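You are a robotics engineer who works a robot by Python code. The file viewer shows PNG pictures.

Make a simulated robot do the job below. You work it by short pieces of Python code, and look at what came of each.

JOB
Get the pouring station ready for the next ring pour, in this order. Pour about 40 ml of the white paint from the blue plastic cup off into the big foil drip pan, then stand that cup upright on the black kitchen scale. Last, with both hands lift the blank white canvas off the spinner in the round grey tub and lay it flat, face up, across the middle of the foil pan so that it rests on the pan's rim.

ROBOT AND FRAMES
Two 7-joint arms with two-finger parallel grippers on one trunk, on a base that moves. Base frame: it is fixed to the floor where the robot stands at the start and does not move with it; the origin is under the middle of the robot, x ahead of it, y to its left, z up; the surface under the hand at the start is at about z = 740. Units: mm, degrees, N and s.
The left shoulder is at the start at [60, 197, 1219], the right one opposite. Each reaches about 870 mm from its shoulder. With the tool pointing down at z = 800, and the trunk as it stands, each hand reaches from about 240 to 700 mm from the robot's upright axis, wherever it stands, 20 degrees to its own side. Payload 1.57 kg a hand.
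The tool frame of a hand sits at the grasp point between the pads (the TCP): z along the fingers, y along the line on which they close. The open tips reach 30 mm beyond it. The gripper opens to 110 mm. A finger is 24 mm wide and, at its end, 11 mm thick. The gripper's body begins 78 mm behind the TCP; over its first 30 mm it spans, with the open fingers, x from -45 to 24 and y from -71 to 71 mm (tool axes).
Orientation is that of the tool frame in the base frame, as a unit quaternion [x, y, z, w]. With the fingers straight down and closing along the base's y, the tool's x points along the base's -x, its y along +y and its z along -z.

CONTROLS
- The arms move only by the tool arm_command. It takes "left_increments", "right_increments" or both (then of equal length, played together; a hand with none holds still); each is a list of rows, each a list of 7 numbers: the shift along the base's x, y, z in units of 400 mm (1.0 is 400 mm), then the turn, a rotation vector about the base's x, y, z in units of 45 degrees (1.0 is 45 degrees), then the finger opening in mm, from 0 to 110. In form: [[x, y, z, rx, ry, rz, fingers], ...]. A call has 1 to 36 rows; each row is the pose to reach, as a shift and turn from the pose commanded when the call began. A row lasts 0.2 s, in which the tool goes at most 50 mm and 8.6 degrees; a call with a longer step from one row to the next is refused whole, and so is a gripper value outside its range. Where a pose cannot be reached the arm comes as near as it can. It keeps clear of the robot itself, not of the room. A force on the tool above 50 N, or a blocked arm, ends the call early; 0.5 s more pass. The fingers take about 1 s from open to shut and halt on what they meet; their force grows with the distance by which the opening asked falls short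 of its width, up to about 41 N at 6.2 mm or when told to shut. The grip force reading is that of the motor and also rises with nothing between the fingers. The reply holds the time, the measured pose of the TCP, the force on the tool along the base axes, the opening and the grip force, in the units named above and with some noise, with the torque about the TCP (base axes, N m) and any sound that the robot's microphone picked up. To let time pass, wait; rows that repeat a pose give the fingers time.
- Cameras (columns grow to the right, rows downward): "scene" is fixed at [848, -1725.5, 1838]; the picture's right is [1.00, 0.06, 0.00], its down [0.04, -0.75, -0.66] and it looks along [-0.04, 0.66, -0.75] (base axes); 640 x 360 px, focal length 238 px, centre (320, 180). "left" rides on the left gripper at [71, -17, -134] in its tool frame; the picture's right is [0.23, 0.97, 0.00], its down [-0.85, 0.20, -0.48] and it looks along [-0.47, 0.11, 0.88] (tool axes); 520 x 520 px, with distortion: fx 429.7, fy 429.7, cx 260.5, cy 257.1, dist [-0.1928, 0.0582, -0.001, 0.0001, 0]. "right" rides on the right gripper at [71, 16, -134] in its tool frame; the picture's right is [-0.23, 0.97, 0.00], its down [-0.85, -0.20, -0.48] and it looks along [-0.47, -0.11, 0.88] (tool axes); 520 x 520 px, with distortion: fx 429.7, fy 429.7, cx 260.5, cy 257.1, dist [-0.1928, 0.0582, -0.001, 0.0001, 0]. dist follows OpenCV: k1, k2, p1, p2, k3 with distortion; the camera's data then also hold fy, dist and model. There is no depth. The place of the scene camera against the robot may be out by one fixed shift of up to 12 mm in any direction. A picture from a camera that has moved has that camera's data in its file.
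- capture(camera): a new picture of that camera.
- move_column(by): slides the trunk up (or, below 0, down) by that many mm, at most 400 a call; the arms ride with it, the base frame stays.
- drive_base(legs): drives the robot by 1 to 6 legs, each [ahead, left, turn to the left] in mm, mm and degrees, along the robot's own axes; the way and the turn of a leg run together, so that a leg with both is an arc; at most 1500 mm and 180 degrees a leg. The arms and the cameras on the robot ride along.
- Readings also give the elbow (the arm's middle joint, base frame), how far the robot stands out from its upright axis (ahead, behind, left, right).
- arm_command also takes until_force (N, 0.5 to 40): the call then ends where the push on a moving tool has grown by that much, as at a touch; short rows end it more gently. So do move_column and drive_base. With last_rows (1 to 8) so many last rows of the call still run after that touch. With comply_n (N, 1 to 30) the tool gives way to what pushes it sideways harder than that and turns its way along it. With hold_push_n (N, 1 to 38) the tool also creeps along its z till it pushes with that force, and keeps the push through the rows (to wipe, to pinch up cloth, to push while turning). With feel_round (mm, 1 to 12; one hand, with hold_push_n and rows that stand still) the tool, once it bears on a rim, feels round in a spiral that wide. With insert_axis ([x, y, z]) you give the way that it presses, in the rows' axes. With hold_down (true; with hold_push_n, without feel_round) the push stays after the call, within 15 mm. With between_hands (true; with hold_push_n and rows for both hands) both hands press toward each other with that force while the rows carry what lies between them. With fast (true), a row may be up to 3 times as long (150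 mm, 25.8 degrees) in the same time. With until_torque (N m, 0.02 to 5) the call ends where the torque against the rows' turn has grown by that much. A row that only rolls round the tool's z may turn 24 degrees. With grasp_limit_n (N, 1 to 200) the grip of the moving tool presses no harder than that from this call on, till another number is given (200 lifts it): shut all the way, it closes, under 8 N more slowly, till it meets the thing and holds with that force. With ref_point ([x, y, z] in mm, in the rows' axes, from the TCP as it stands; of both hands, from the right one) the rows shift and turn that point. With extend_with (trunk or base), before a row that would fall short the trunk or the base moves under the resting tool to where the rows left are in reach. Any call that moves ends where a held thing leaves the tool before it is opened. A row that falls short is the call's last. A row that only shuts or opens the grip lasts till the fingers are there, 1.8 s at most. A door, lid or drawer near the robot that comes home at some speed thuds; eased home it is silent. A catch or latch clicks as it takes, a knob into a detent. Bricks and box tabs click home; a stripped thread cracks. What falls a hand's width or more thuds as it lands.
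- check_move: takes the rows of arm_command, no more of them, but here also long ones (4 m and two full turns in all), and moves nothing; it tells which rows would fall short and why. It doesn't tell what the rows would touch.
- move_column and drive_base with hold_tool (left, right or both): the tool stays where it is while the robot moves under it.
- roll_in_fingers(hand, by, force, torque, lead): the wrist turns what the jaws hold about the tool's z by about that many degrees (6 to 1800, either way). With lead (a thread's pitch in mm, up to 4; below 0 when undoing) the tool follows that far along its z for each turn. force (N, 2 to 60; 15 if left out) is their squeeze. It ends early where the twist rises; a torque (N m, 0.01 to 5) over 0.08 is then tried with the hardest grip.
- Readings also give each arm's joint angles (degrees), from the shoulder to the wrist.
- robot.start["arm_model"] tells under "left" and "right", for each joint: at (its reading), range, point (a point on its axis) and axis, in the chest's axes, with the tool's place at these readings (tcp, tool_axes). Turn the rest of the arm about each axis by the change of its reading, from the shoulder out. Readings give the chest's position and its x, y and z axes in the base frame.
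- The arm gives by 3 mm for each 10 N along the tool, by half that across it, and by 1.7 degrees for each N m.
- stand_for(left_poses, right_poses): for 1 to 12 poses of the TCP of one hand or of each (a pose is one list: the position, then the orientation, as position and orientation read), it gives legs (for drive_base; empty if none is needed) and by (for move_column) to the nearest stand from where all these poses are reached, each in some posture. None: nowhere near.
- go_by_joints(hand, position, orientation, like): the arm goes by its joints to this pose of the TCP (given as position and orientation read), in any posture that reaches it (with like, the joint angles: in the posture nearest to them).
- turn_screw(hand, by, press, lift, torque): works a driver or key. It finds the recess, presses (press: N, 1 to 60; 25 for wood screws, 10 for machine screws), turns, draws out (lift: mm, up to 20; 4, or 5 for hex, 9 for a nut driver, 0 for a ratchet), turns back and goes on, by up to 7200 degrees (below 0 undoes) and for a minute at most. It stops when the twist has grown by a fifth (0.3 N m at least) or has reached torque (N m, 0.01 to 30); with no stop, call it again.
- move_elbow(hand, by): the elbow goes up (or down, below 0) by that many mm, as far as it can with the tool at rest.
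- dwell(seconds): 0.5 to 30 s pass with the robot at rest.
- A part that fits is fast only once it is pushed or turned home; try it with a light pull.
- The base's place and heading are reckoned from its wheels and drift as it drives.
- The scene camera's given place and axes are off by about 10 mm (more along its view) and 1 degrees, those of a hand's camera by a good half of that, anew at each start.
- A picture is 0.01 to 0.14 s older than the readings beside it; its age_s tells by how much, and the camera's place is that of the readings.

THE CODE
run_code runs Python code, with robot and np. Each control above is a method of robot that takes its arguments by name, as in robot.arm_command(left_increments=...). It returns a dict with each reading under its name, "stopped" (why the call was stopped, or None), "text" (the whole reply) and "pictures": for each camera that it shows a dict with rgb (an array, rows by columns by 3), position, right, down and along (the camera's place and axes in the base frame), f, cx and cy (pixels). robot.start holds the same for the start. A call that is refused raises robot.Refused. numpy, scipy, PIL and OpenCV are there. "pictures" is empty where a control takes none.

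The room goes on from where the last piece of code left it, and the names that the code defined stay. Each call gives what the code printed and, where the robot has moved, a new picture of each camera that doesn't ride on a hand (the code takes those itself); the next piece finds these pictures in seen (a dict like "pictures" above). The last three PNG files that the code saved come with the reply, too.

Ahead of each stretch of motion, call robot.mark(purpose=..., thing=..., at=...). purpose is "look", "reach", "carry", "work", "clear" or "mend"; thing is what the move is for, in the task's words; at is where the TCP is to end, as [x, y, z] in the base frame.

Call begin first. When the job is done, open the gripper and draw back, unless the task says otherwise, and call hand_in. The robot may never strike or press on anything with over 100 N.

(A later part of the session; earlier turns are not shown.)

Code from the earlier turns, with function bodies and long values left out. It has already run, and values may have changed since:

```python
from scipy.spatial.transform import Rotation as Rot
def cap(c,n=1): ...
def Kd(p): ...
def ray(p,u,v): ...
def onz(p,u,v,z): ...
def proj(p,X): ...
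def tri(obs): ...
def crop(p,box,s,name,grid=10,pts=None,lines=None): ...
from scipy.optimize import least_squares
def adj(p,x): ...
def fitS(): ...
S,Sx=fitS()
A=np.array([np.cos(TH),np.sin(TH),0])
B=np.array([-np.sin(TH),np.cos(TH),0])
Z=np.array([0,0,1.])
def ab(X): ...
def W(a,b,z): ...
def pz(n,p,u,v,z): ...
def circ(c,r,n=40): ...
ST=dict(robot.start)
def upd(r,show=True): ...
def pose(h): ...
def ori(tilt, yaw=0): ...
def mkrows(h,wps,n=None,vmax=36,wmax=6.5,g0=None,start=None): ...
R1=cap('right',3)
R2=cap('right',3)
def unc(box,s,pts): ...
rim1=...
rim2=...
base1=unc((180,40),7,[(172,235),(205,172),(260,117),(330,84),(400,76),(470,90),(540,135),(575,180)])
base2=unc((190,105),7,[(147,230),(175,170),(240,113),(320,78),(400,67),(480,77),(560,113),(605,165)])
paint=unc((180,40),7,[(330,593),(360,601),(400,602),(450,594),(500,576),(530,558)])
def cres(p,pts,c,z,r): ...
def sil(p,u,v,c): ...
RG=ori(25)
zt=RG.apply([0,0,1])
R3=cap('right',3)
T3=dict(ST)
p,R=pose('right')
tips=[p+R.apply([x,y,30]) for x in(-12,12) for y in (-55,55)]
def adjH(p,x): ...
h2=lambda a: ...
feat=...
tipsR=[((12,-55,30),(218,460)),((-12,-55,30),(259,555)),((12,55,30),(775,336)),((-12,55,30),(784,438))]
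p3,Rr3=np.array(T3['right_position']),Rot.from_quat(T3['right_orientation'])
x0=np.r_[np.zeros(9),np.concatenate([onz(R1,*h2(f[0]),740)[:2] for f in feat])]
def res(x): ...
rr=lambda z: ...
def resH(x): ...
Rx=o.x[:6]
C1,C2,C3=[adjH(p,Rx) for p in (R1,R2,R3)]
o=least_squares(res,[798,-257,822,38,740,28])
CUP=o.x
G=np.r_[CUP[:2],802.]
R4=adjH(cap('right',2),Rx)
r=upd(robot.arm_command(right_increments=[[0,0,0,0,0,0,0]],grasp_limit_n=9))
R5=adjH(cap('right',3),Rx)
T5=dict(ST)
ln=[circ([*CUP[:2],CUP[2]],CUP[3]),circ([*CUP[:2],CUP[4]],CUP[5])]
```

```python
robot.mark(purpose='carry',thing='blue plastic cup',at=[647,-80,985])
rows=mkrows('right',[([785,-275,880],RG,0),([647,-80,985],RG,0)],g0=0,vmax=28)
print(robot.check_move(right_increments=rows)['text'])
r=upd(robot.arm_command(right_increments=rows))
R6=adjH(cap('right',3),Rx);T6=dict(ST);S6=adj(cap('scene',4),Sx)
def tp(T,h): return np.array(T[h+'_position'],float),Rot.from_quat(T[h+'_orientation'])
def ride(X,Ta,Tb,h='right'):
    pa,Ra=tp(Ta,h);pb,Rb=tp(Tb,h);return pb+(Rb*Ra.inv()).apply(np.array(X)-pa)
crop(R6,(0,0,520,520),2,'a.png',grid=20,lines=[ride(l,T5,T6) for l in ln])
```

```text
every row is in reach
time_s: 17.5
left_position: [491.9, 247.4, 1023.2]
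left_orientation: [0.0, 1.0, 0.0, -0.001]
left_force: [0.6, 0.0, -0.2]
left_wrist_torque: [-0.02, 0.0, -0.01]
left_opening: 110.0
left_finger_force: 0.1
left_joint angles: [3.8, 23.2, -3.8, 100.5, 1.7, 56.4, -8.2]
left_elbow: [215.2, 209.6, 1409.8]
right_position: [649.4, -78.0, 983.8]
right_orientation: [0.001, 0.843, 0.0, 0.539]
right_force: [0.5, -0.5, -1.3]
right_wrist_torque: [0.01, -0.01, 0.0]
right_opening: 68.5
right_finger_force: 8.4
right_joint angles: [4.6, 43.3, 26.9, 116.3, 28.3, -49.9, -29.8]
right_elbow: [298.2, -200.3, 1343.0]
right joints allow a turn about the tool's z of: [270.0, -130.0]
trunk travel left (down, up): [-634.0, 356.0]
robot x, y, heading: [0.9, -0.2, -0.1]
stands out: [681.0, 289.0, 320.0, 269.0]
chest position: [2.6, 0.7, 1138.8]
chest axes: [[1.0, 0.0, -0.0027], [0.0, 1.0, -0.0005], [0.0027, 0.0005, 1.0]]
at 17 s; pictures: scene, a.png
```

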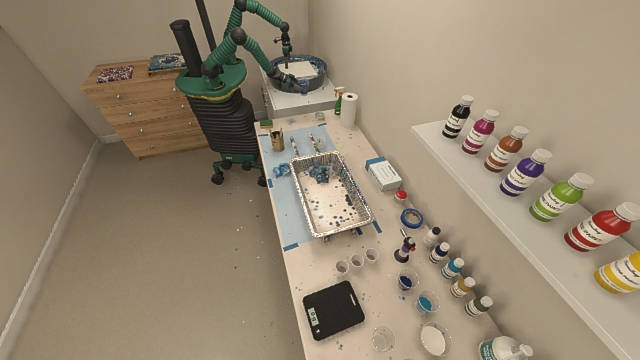

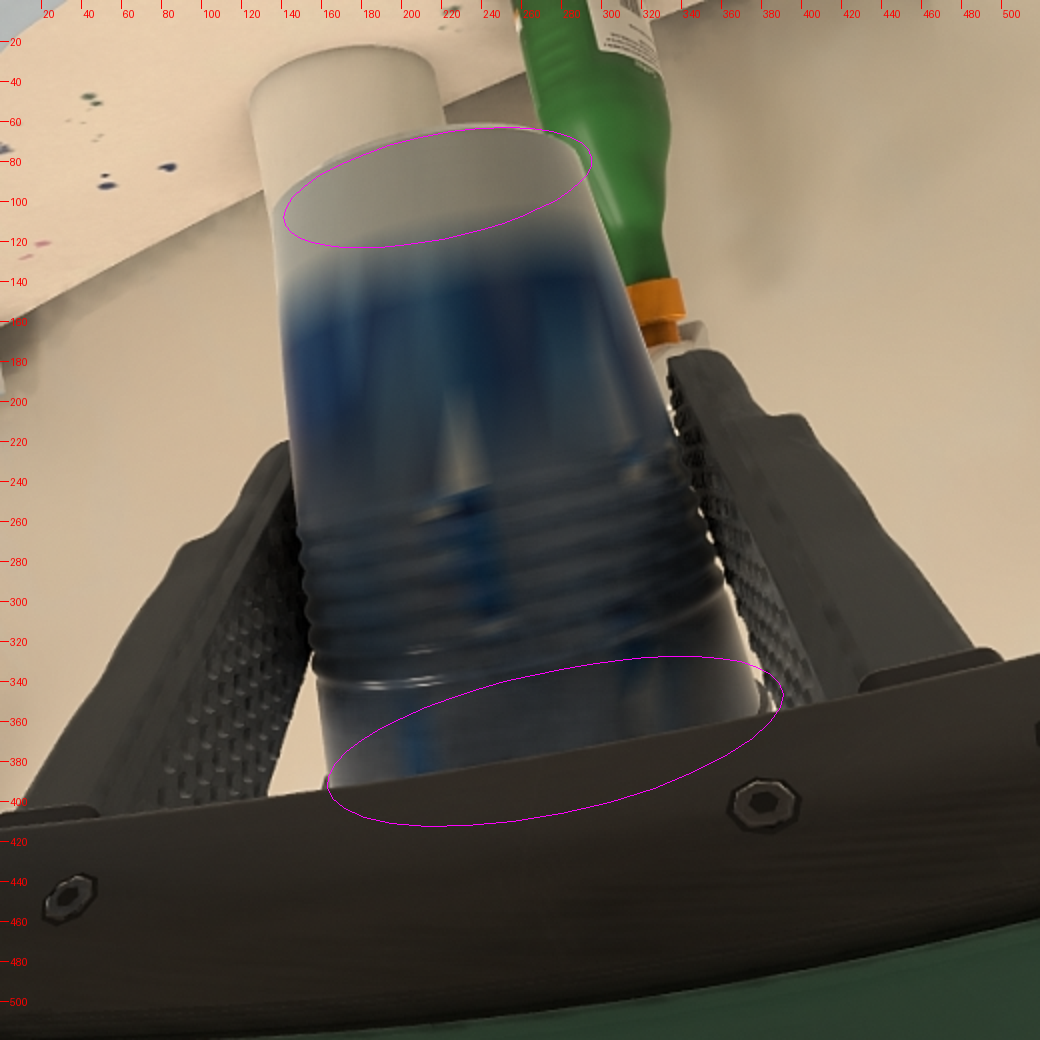

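```python
def leg(frm,to):
    th=np.radians(to[2]-frm[2]);h=np.radians(frm[2]);d=np.array(to[:2])-frm[:2]
    d=np.array([[np.cos(h),np.sin(h)],[-np.sin(h),np.cos(h)]])@d
    V=np.eye(2) if abs(th)<1e-6 else np.array([[np.sin(th),-(1-np.cos(th))],[1-np.cos(th),np.sin(th)]])/th
    return [*np.linalg.solve(V,d).tolist(),float(to[2]-frm[2])]
b0=np.array(ST['robot x, y, heading']);b1=np.r_[W(-165,-40,0)[:2],20.8];b2=np.r_[W(-165,-1170,0)[:2],20.8]
legs=[leg(b0,b1),leg(b1,b2)];print(legs)
robot.mark(purpose='carry',thing='blue plastic cup',at=W(484,-1248,984).tolist())
r=upd(robot.drive_base(legs=legs))
R7=adjH(cap('right',3),Rx);L7=cap('left',3);T7=dict(ST);S7=adj(cap('scene',6),Sx)
crop(R7,(0,0,520,520),2,'a.png',grid=20);crop(L7,(0,0,520,520),2,'b.png',grid=20)
def tipsof(T,h):
    p,R=tp(T,h);w=T[h+'_opening']/2+7;return [p+R.apply([0,y,30]) for y in(-w,w)]
crop(S7,(120,60,420,330),4,'c.png',pts=tipsof(T7,'left')+tipsof(T7,'right'),lines=[ride(l,T5,T7) for l in ln])
```

```text
[[-156.72503063894538, -69.28888438432438, 20.900000000000002], [-6.8551385177064e-14, -1130.0, 0.0]]
time_s: 24.5
left_position: [639.3, -743.3, 1023.8]
left_orientation: [-0.182, 0.983, 0.0, 0.0]
left_force: [-0.1, 0.5, 0.1]
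left_wrist_torque: [0.0, 0.01, -0.05]
left_opening: 110.0
left_finger_force: 0.0
left_joint angles: [3.8, 23.2, -3.8, 100.5, 1.7, 56.3, -8.2]
left_elbow: [397.3, -878.5, 1412.3]
right_position: [903.6, -991.5, 984.6]
right_orientation: [-0.153, 0.829, 0.098, 0.529]
right_force: [0.6, 0.7, -0.8]
right_wrist_torque: [-0.03, 0.02, -0.03]
right_opening: 68.5
right_finger_force: 8.7
right_joint angles: [4.7, 43.2, 26.9, 116.3, 28.3, -49.9, -29.8]
right_elbow: [619.4, -1230.8, 1344.6]
trunk travel left (down, up): [-635.0, 355.0]
robot x, y, heading: [269.6, -1153.7, 20.8]
stands out: [681.0, 327.0, 321.0, 300.0]
chest position: [271.5, -1149.5, 1138.1]
chest axes: [[0.9335, 0.3587, -0.0027], [-0.3587, 0.9335, -0.0009], [0.0021, 0.0018, 1.0]]
at 25 s; pictures: scene, a.png, b.png, c.png
```

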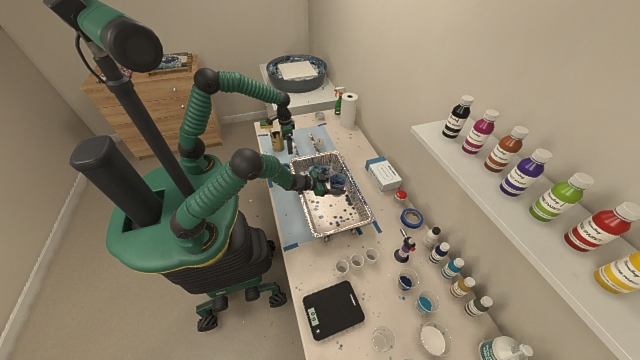

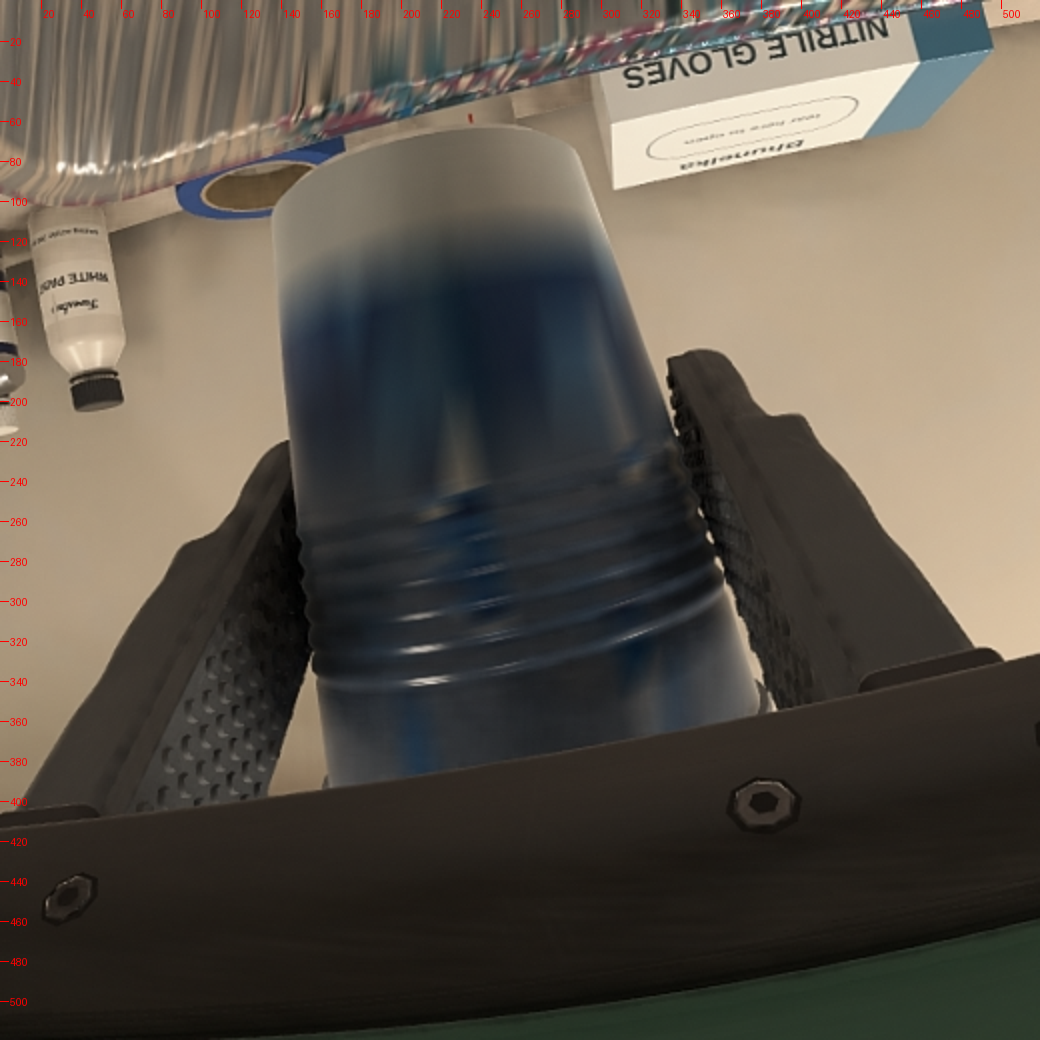

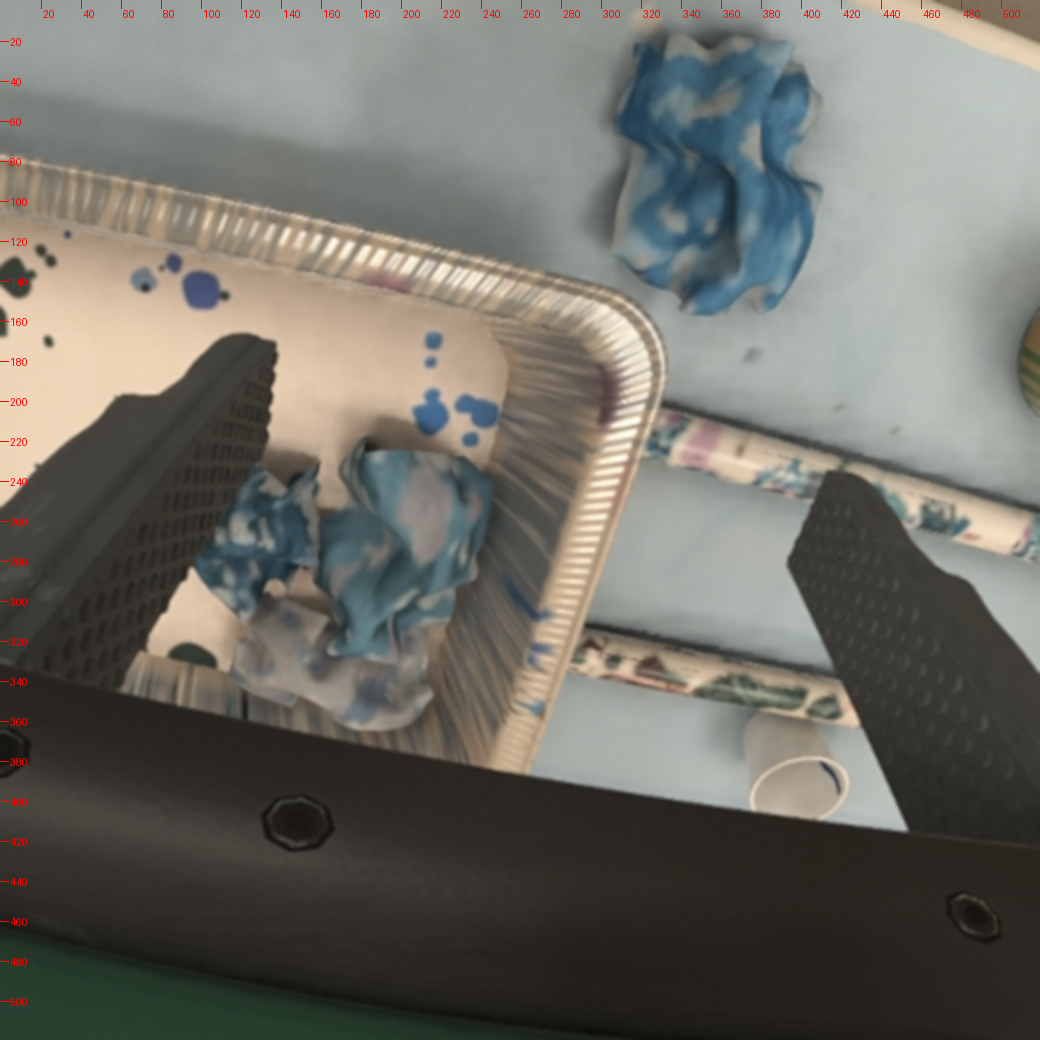

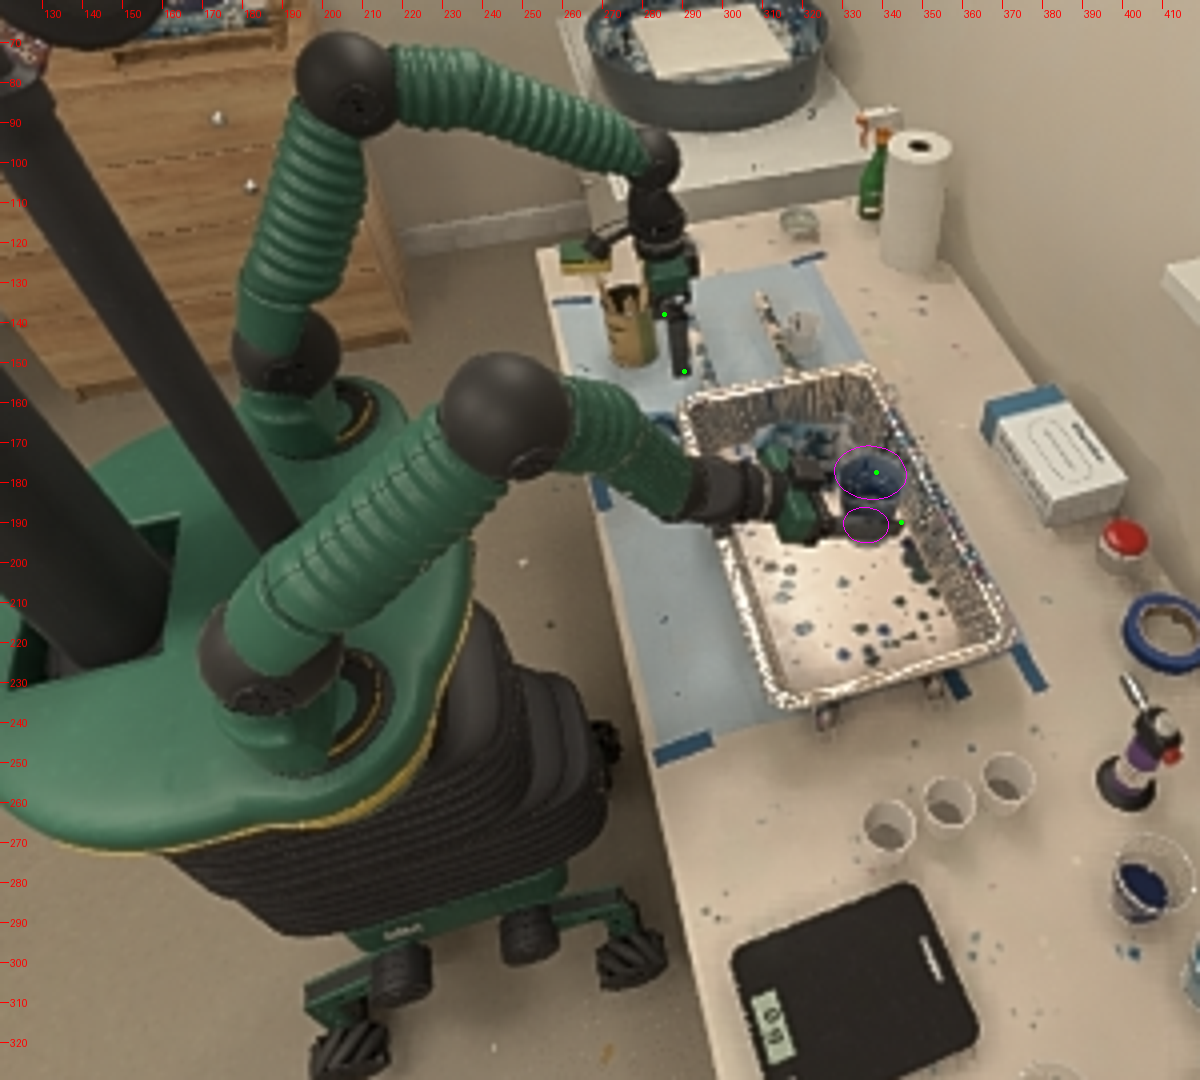

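```python
tipsL=[((12,-55,30),(276,343)),((-12,-55,30),(271,440)),((12,55,30),(828,470)),((-12,55,30),(787,564))]
p7,Rl7=tp(T7,'left')
def resL(x):
    c=adjH(L7,x);r=[x[:3]/4,x[3:6]/.45]
    for t,o in tipsL:
        t=np.array(t,float);t[1]+=np.sign(t[1])*3;r.append((proj(c,p7+Rl7.apply(t))[0]-h2(o))/1.5)
    return np.concatenate(r)
o=least_squares(resL,np.zeros(6));print(np.round(o.x,2).tolist(),o.fun);Lx=o.x
CL7=adjH(L7,Lx)
for z in [830,845,860]:
    print(z,'L',[ab(onz(CL7,*h2(a),z))[:2] for a in [(0,154),(300,214),(590,282),(660,410),(600,580),(530,772)]])
    print(z,'R',[ab(onz(R7,*h2(a),z))[:2] for a in [(120,203),(500,97),(700,50),(900,12)]])
print('edge',ab(onz(CL7,*h2((930,0)),740)),ab(onz(CL7,*h2((1040,40)),740)))
crop(S,(280,140,385,245),10,'a.png')
# cup model
H=96.;r0=27.2;r1=38.9
gz,gy=np.meshgrid((np.arange(480)+.5)/480*H,np.linspace(-r1,r1,801),indexing='ij');wd=2*np.sqrt(np.maximum(0,(r0+(r1-r0)*gz/H)**2-gy**2));dA=H/480*2*r1/800
def vol(t,head=0):
    t=np.radians(t);return (wd*((gz-H)*np.cos(t)-(gy-r1)*np.sin(t)<head)).sum()*dA/1000
print('V0',[vol(0,-H+h) for h in (31,32,33,34)])
for t in range(56,84,2): print(t,np.array([vol(t,h) for h in (0,1,2,3,5)]))
```

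```text
[-4.6, -3.91, 1.14, 0.12, -0.33, -0.71] [-1.2 -1.   0.3  0.3 -0.7 -1.6  1.4 -1.2 -1.3  2.5 -0.1 -0.7 -0.2 -0.7]
830 L [array([  330.2, -1137.7]), array([  330.4, -1015.9]), array([ 330.3, -903.6]), array([ 373.6, -861.8]), array([ 457.9, -862.7]), array([ 581.8, -863.9])]
830 R [array([  675.8, -1400.8]), array([  678.7, -1235.1]), array([  676.2, -1154.3]), array([  674.7, -1072.3])]
845 L [array([  327.1, -1128.8]), array([  327.3, -1012.5]), array([ 327.2, -905.4]), array([ 368.5, -865.6]), array([ 449. , -866.4]), array([ 567.1, -867.6])]
845 R [array([  641.8, -1383.1]), array([  644.4, -1234.4]), array([  642.2, -1161.8]), array([  640.8, -1088.2])]
860 L [array([  324.1, -1119.8]), array([  324.2, -1009.2]), array([ 324.1, -907.3]), array([ 363.4, -869.4]), array([ 440. , -870.1]), array([ 552.5, -871.2])]
860 R [array([  607.8, -1365.4]), array([  610.2, -1233.7]), array([  608.1, -1169.4]), array([  607. , -1104.2])]
edge [ 180.8 -778.5  740. ] [ 179.5 -720.3  740. ]
V0 [np.float64(82.52437450149263), np.float64(85.55106057753362), np.float64(88.6015329204699), np.float64(91.67595637588892)]
56 [119.5 125.5 131.5 137.6 149.7]
58 [107.2 113.2 119.3 125.4 137.9]
60 [ 95.  100.9 106.9 113.  125.4]
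62 [ 83.1  88.8  94.7 100.7 113. ]
64 [ 71.7  77.2  82.9  88.7 100.7]
66 [60.8 66.1 71.6 77.2 88.8]
68 [50.5 55.5 60.8 66.2 77.4]
70 [40.9 45.6 50.5 55.7 66.5]
72 [31.9 36.3 41.  45.8 56.1]
74 [23.7 27.7 32.1 36.6 46.4]
76 [16.3 20.  23.9 28.1 37.3]
78 [ 9.9 13.1 16.6 20.5 28.9]
80 [ 4.7  7.3 10.3 13.7 21.3]
82 [ 1.   2.7  5.1  7.9 14.6]
at 25 s; pictures: a.png
```

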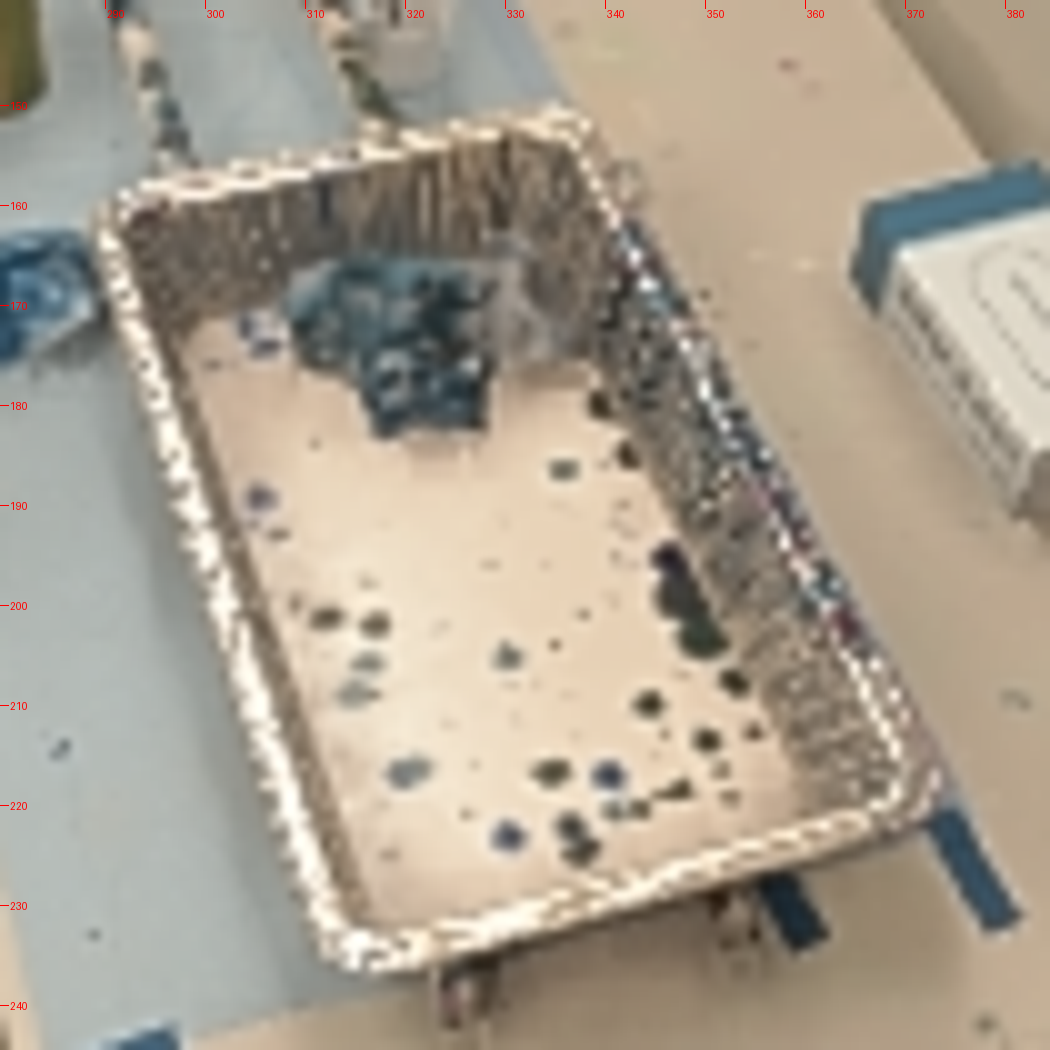

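```python
p5,R5r=tp(T5,'right')
# cup in the tool frame
cup_up_t=R5r.inv().apply(Z); cup_rim_t=R5r.inv().apply(np.array([CUP[0],p5[1],CUP[2]-.7])-p5)
RU=Rot.from_euler('z',20.8,degrees=True)*R5r
lip_t=cup_rim_t+RU.inv().apply(40*B)
LIP=W(490,-1200,925)
def pourpose(t,lip=None):
    R=Rot.from_rotvec(-A*np.radians(t))*RU;return (LIP if lip is None else lip)-R.apply(lip_t),R
RLw=ori(72,20.8-75);camL=LIP+240*(np.sin(np.radians(78))*B-np.cos(np.radians(78))*A)+240*Z
pLw=camL-RLw.apply([71,-17,-134]);print(ab(pLw),ab(pourpose(56)[0]),ab(pourpose(72)[0]),ab(pose('right')[0]))
n=15
rr_=mkrows('right',[(*pourpose(56),0)],n=n,g0=0);rl_=mkrows('left',[(pLw,RLw,110)],n=n)
c=robot.check_move(left_increments=rl_,right_increments=mkrows('right',[(*pourpose(80),0)],n=n,g0=0));print(c['text'])
if 'every row' in c['text']:
    robot.mark(purpose='work',thing='pour white paint from the blue plastic cup into the foil drip pan',at=pourpose(70)[0].tolist())
    r=upd(robot.arm_command(left_increments=rl_,right_increments=rr_))
    R8=adjH(cap('right',2),Rx);L8=adjH(cap('left',3),Lx);T8=dict(ST);S8=adj(cap('scene',2),Sx)
    crop(R8,(0,0,520,520),2,'a.png',grid=20,lines=[ride(l,T5,T8) for l in ln]);crop(L8,(0,0,520,520),2,'b.png',grid=20,lines=[ride(l,T5,T8) for l in ln])
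```

```text
[  484.7 -1066.1  1059.5] [  488.7 -1253.4   937.2] [  488.7 -1248.    951.5] [  492.6 -1247.8   984.6]
every row is in reach
time_s: 28.7
left_position: [831.6, -825.5, 1060.9]
left_orientation: [0.449, 0.88, -0.071, 0.139]
left_force: [-1.1, -0.7, -0.9]
left_wrist_torque: [0.01, 0.02, 0.01]
left_opening: 110.0
left_finger_force: 0.0
left_joint angles: [7.1, 47.3, 19.1, 56.7, 3.0, 71.1, -70.6]
left_elbow: [482.1, -837.5, 1326.5]
right_position: [901.1, -996.2, 936.6]
right_orientation: [-0.385, 0.686, -0.303, 0.538]
right_force: [-0.1, -0.2, -1.2]
right_wrist_torque: [0.03, 0.0, -0.01]
right_opening: 68.5
right_finger_force: 8.8
right_joint angles: [-21.6, 57.5, 8.7, 104.2, 51.9, -69.9, -78.2]
right_elbow: [600.8, -1120.3, 1274.5]
left joints allow a turn about the tool's z of: [110.0, -260.0]
right joints allow a turn about the tool's z of: [320.0, -40.0]
trunk travel left (down, up): [-635.0, 355.0]
robot x, y, heading: [269.6, -1153.7, 20.8]
stands out: [713.0, 327.0, 296.0, 300.0]
chest position: [273.0, -1150.4, 1137.9]
chest axes: [[0.9334, 0.3587, -0.0031], [-0.3587, 0.9334, -0.0007], [0.0027, 0.0018, 1.0]]
at 29 s; pictures: scene, a.png, b.png
```

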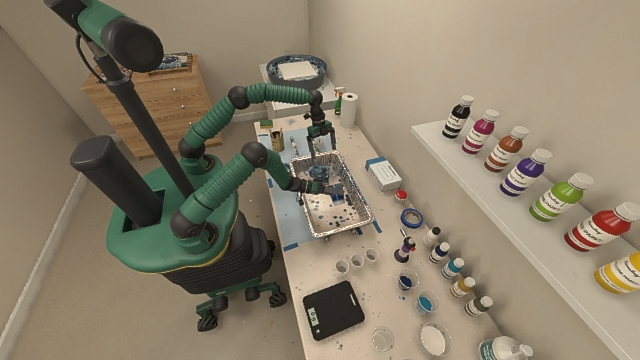

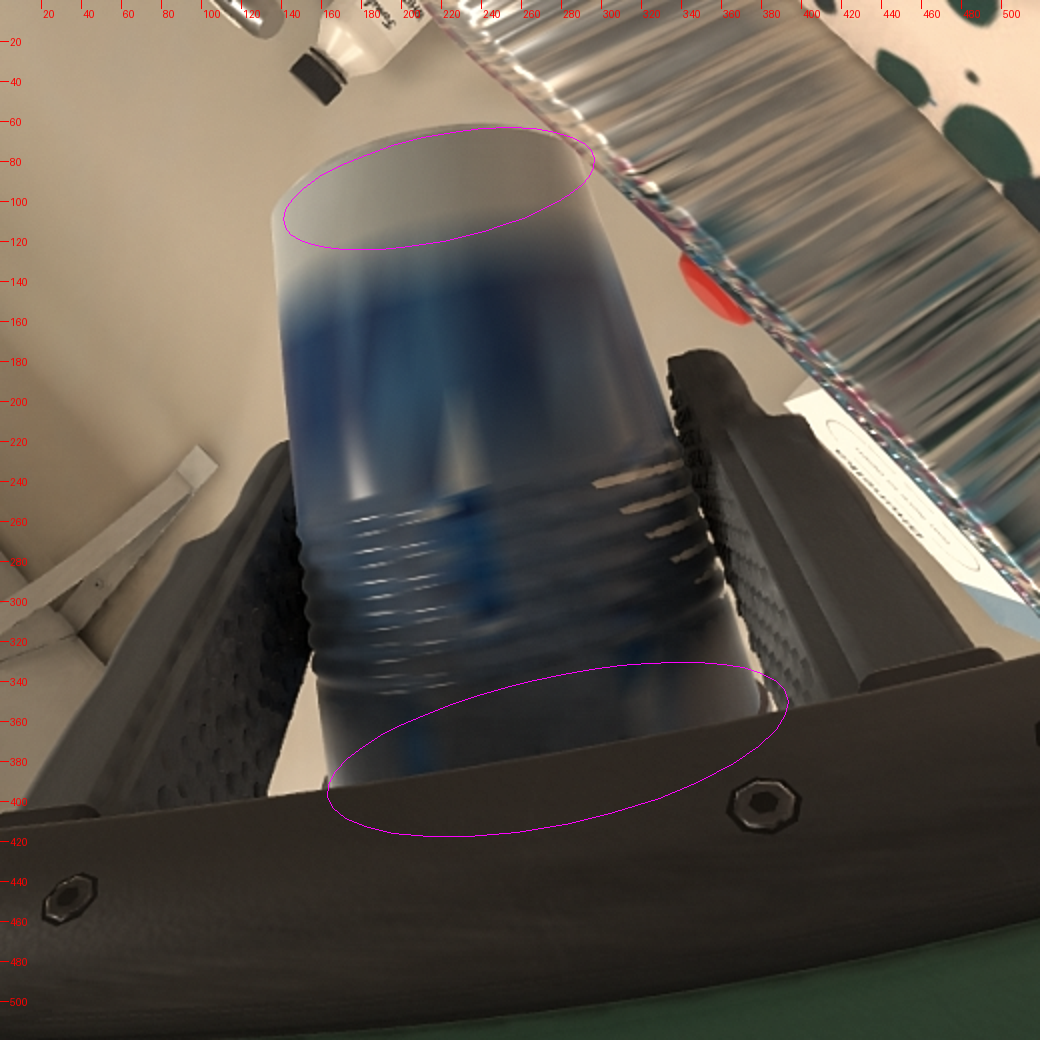

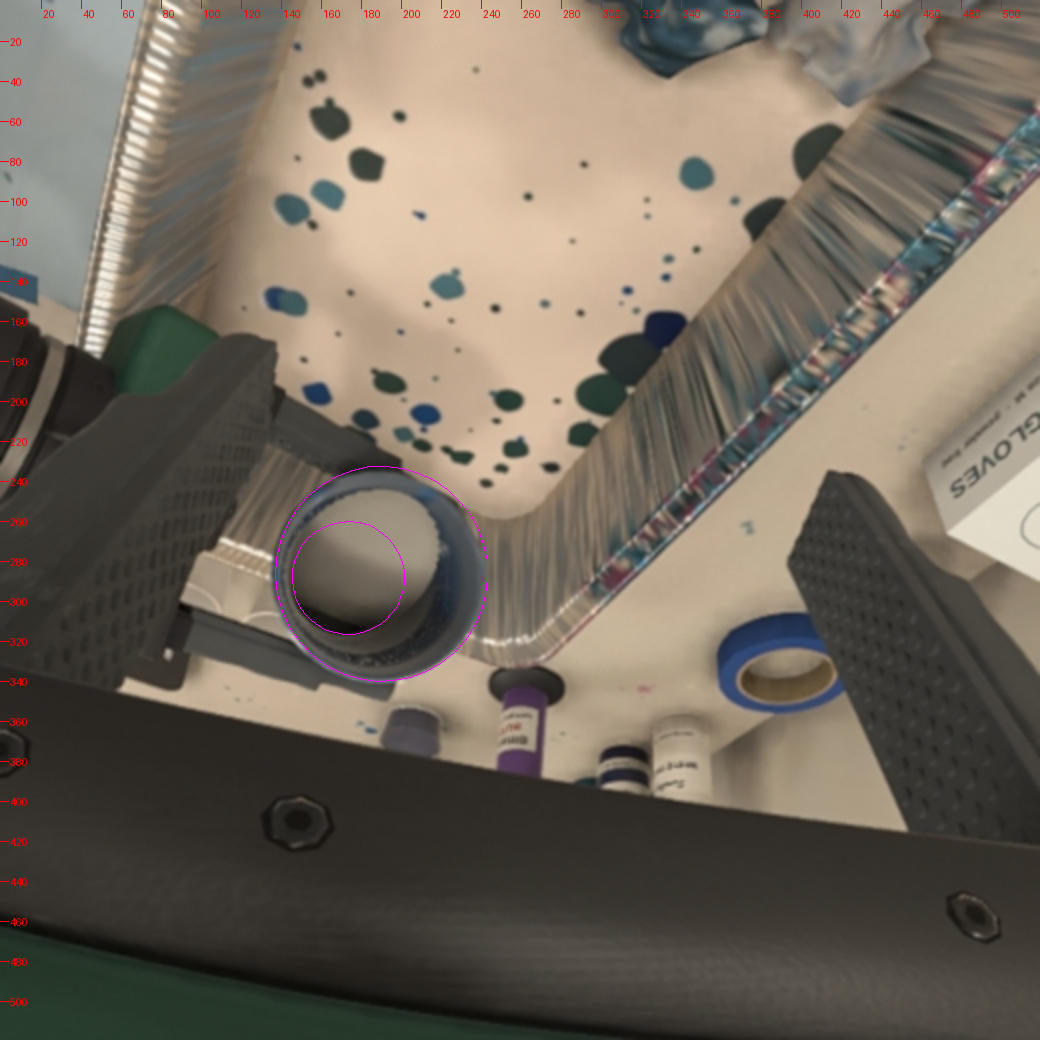

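```python
def cupframe(T):
    p,R=tp(T,'right');up=R.apply(cup_up_t);c=p+R.apply(cup_rim_t)
    ey=-Z+up*up[2];ey/=np.linalg.norm(ey);return c,up,ey,np.cross(ey,up),np.degrees(np.arccos(up[2]))
from scipy.optimize import brentq
def outline(T,V,off=np.zeros(3)):
    c,up,ey,ex,t=cupframe(T);hd=brentq(lambda h:vol(t,h)-V,-90,30);tr=np.radians(t);k=(r1-r0)/H
    ph=np.linspace(-np.pi,np.pi,121);out=[]
    for f in ph:
        s=(hd+r1*(np.cos(f)-1)*np.sin(tr))/(np.cos(tr)-k*np.cos(f)*np.sin(tr))
        if s<-H: continue
        s=min(s,0);rad=r1+k*s;out.append(c+off+up*s+rad*(np.cos(f)*ey+np.sin(f)*ex))
    return np.array(out+out[:1]),hd
def rimc(T,rad,off=np.zeros(3)):
    c,up,ey,ex,t=cupframe(T);return np.array([c+off+rad*(np.cos(f)*ey+np.sin(f)*ex) for f in np.linspace(0,2*np.pi,60)])
def bright(p,g=.6): q=dict(p);q['rgb']=(255*(p['rgb']/255.)**g).astype(np.uint8);return q
print(cupframe(T8)[4],outline(T8,85)[1])
crop(bright(L8),(120,215,260,355),7,'a.png')
crop(bright(L8),(120,215,260,355),7,'b.png',lines=[rimc(T8,41.2)]+[outline(T8,V)[0] for V in (75,85,95)])
```

```text
56.00239410221741 -6.18206167873819
at 29 s; pictures: a.png, b.png
```

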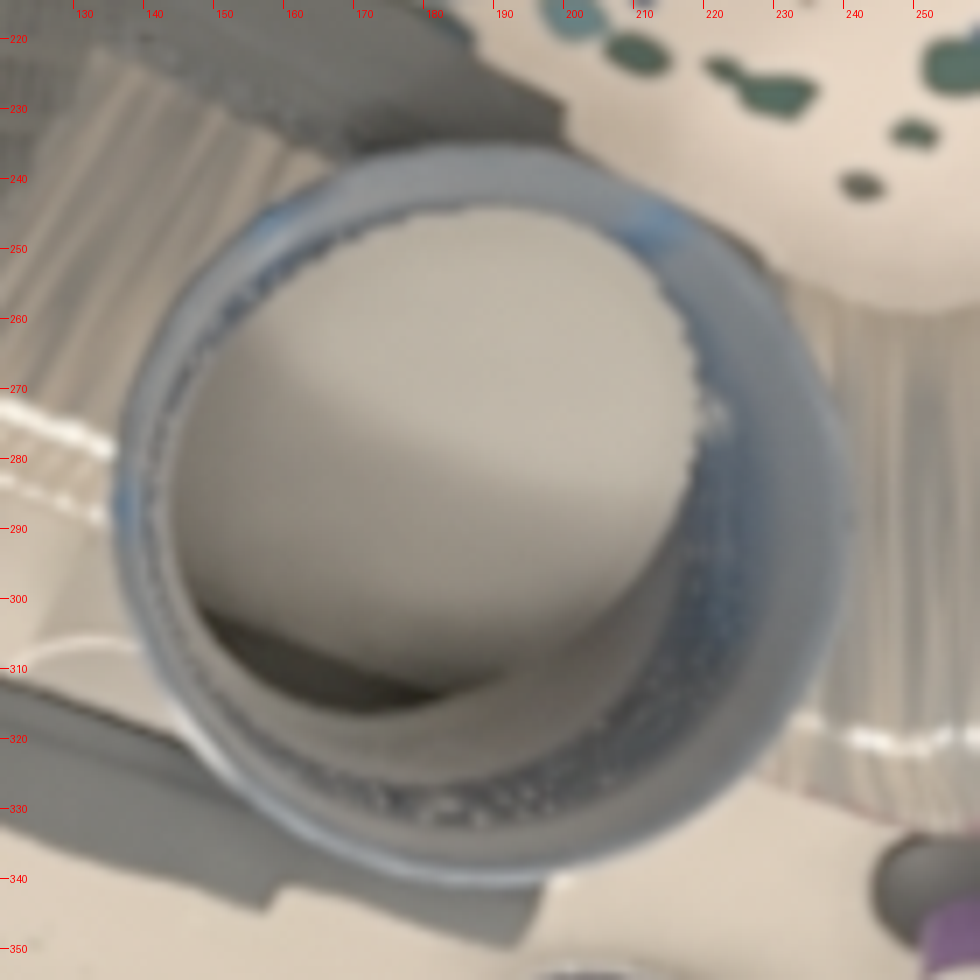

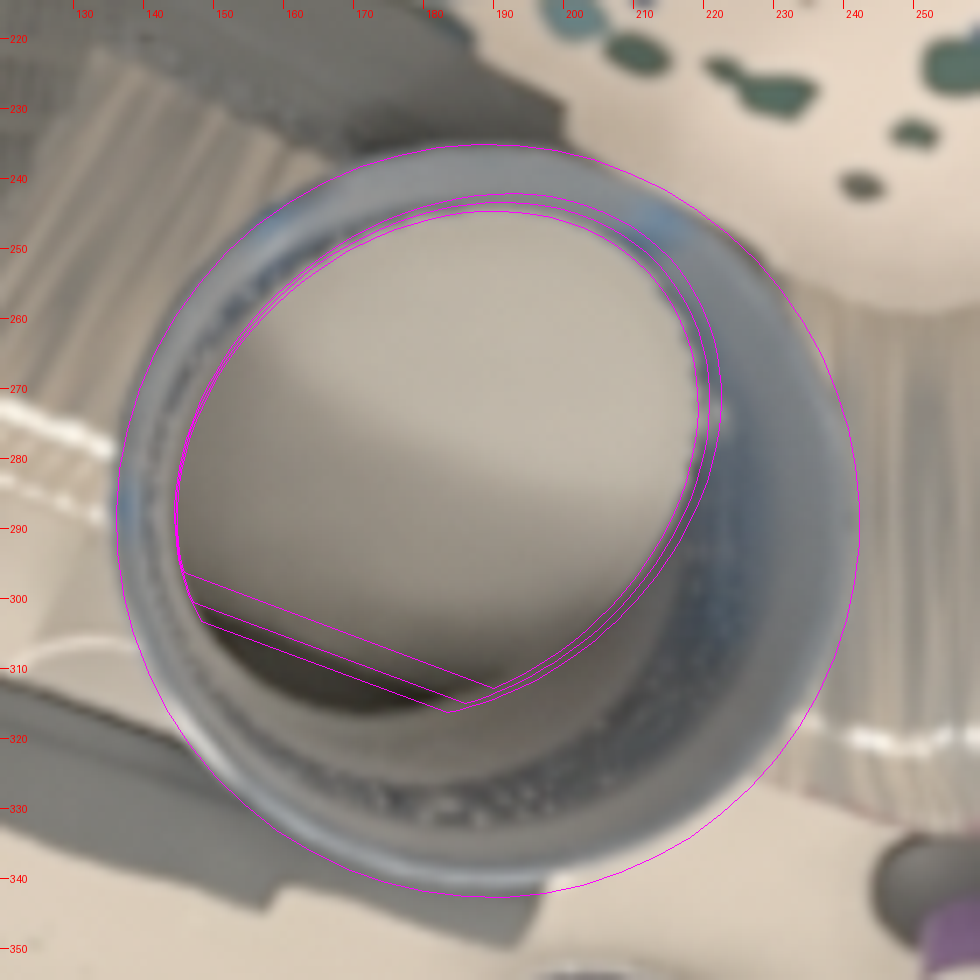

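```python
from scipy.spatial import cKDTree
def dens(P,n=12): return np.concatenate([np.linspace(P[i],P[i+1],max(n,int(np.linalg.norm(P[i+1]-P[i])*10))) for i in range(len(P)-1)])
def dist(p,Lw,pts): return cKDTree(dens(proj(p,Lw))).query(pts)[0]
bx=(120,215)
rimp=unc(bx,7,[(480,143),(600,167),(720,230),(810,350),(850,520),(820,670),(730,785),(620,860),(480,886),(350,868),(215,780),(135,650),(112,520),(135,380),(200,278),(330,172)])
flp=unc(bx,7,[(215,645),(260,686),(320,711),(370,715),(430,706),(480,690)])
pp=unc(bx,7,[(490,208),(580,225),(650,280),(692,360),(695,440),(675,520),(620,598),(550,655),(450,700),(400,684),(320,654),(240,623),(205,608),(172,520),(180,430),(230,335),(310,262),(400,220)])
def floorc(T,off):
    c,up,ey,ex,t=cupframe(T);return rimc(T,r0,off)-up*H
o=least_squares(lambda x:np.r_[dist(L8,rimc(T8,41.2,x),rimp),dist(L8,floorc(T8,x),flp),x/8],[.1,-2,-2],diff_step=None,x_scale=1,method='trf');OFF=o.x;print(OFF,o.fun)
for V in range(70,100,4): print(V,np.sqrt((dist(L8,outline(T8,V,OFF)[0],pp)**2).mean()).round(2),dist(L8,outline(T8,V,OFF)[0],pp))
def tiltrows(t0,t1,n,hold=0):
    pa,Ra=pourpose(t0);rows=[]
    for t in list(np.linspace(t0,t1,n+1)[1:])+[t1]*hold:
        p,R=pourpose(t);rows.append([*((p-pa)/400),*(np.degrees((R*Ra.inv()).as_rotvec())/45),0])
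    return rows
r=upd(robot.arm_command(right_increments=tiltrows(56,66,8)),False);print(r['stopped'],r['time_s'])
L9=adjH(cap('left',1),Lx);T9=dict(ST);print(cupframe(T9)[4])
crop(L9,(0,0,520,520),2,'a.png',grid=20)
crop(bright(L9),(120,215,260,355),7,'b.png')
crop(bright(L9),(120,215,260,355),7,'c.png',lines=[rimc(T9,41.2,OFF)]+[outline(T9,V,OFF)[0] for V in (60,80)])
```

```text
[ 0.1 -2.1 -1.9] [ 0.1  0.6  0.2  0.1  0.2  0.6  0.5  0.1  0.3  0.5  0.6  0.2  0.1  0.1  0.6  0.3  0.1  0.1  0.4  0.8  0.6  0.7  0.  -0.3 -0.2]
70 3.17 [0.7 1.1 1.1 1.8 2.  2.6 2.  1.3 5.3 5.7 5.7 5.6 5.3 0.2 1.  1.2 1.1 0.8]
74 2.42 [0.2 0.4 0.3 1.1 1.4 2.  1.5 0.9 4.1 4.5 4.5 4.3 4.1 0.1 0.9 1.1 0.8 0.5]
78 1.74 [0.4 0.2 0.4 0.4 0.8 1.5 1.1 0.6 2.9 3.3 3.3 3.1 2.9 0.  0.8 0.9 0.5 0.1]
82 1.17 [0.9 0.9 1.2 0.3 0.1 1.  0.7 0.2 1.8 2.1 2.1 2.  1.7 0.1 0.7 0.7 0.3 0.3]
86 0.88 [1.4 1.5 1.9 1.  0.5 0.4 0.2 0.1 0.7 1.  1.  0.8 0.6 0.1 0.6 0.6 0.  0.7]
90 1.08 [1.8 2.2 2.6 1.7 1.  0.1 0.2 0.4 0.4 0.  0.1 0.2 0.5 0.2 0.5 0.4 0.2 1. ]
94 1.53 [2.3 2.8 3.3 2.3 1.6 0.5 0.6 0.8 0.6 1.  1.1 1.2 1.5 0.3 0.4 0.3 0.5 1.4]
98 2.0 [2.8 3.4 4.  3.  2.2 1.  0.9 1.1 0.9 2.  2.  2.2 1.6 0.3 0.3 0.1 0.7 1.7]
None 30.8
65.85796978837924
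at 31 s; pictures: scene, a.png, b.png, c.png
```

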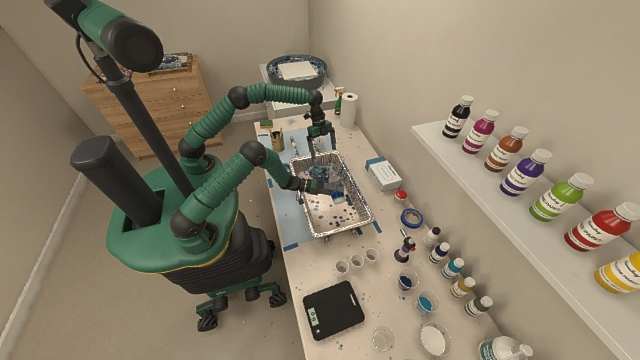

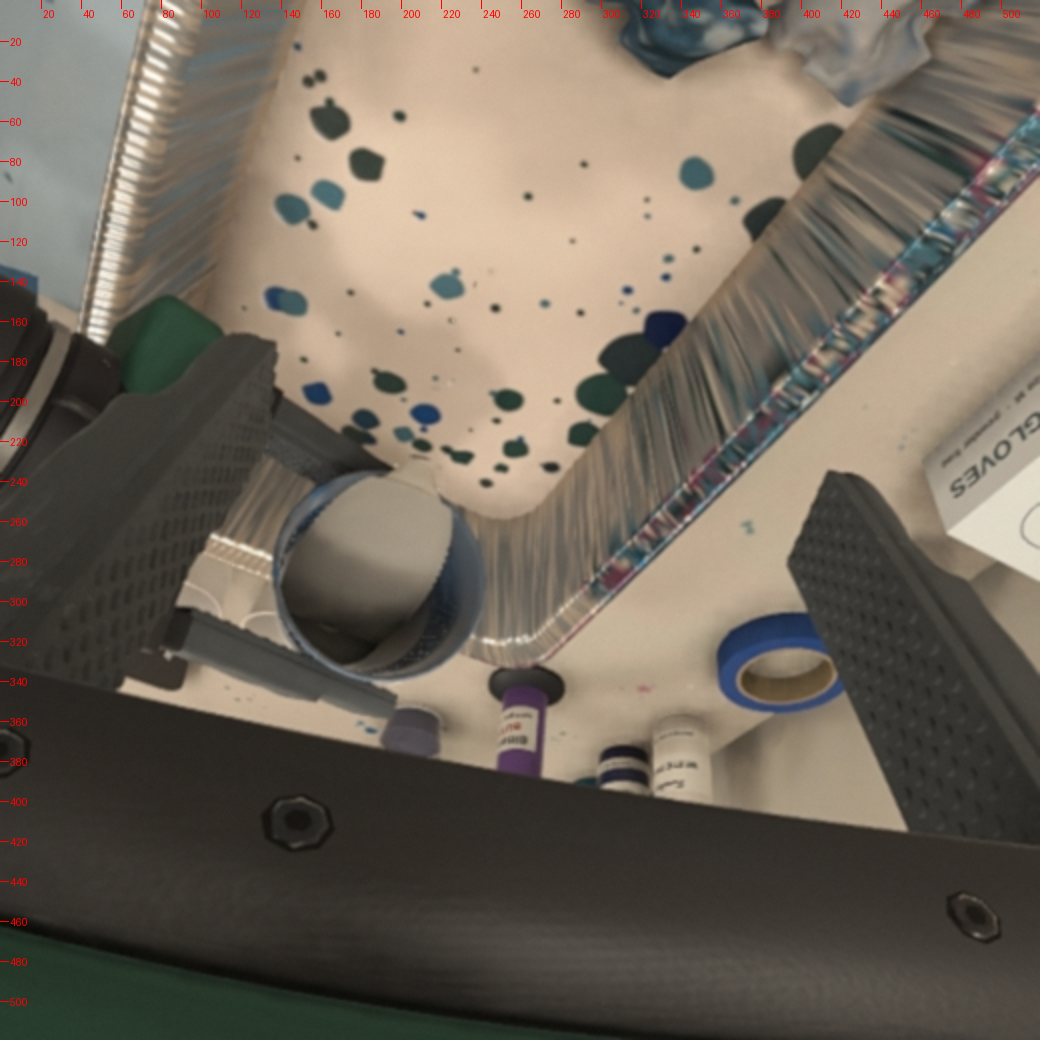

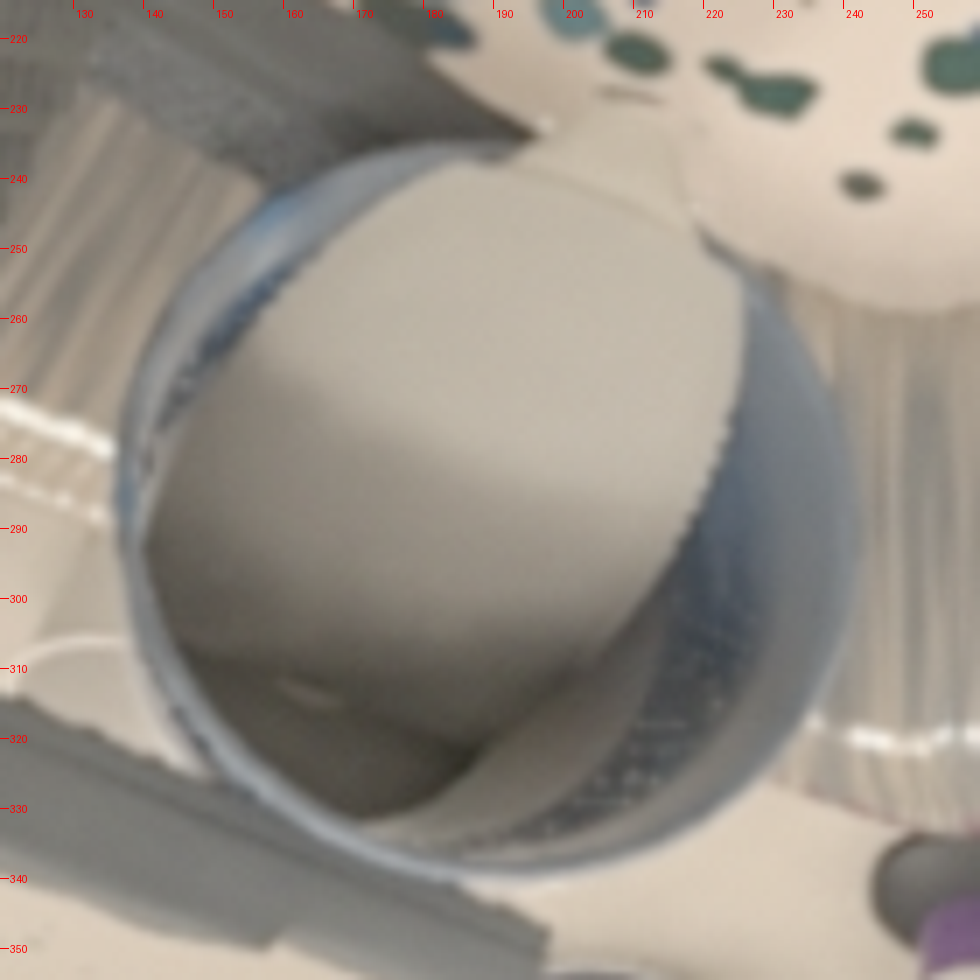

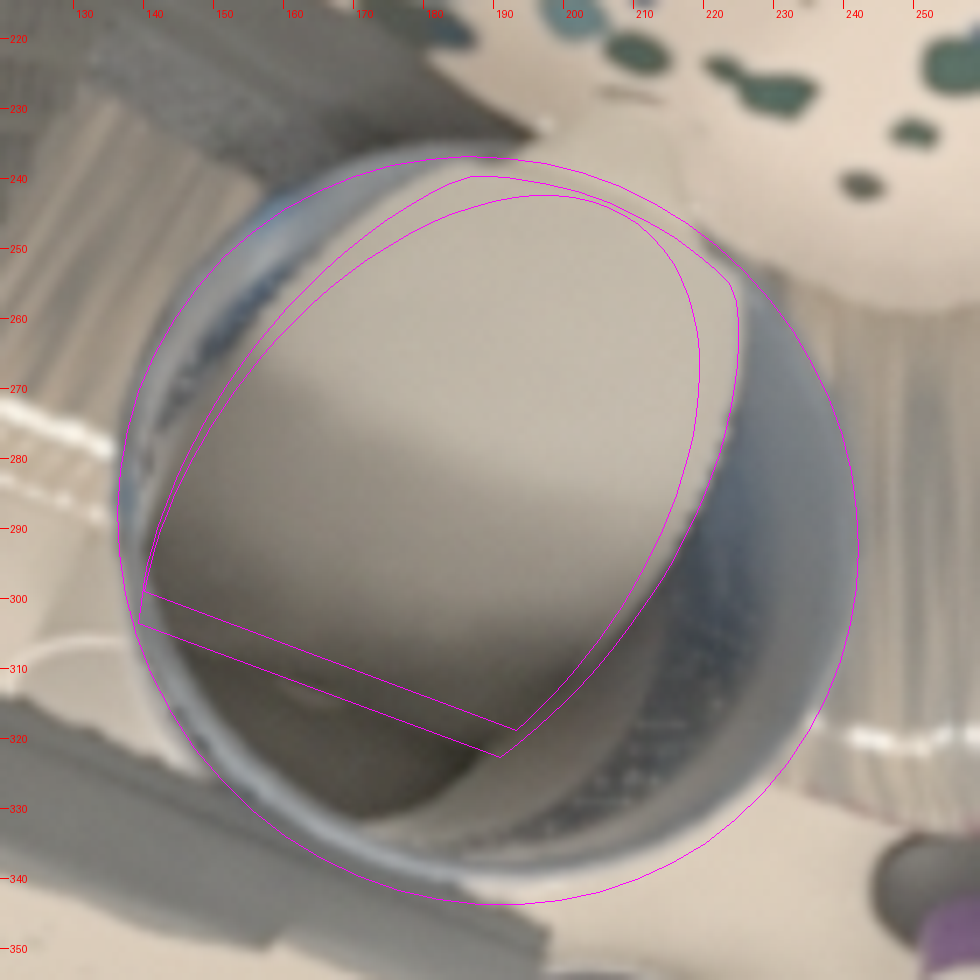

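```python
L10=adjH(cap('left',1),Lx)
crop(L10,(0,0,520,520),2,'a.png',grid=20)
crop(bright(L10),(120,215,260,355),7,'b.png')
R10=adjH(cap('right',1),Rx);crop(R10,(0,0,520,520),2,'c.png',grid=20)
```

```text
at 34 s; pictures: a.png, b.png, c.png
```

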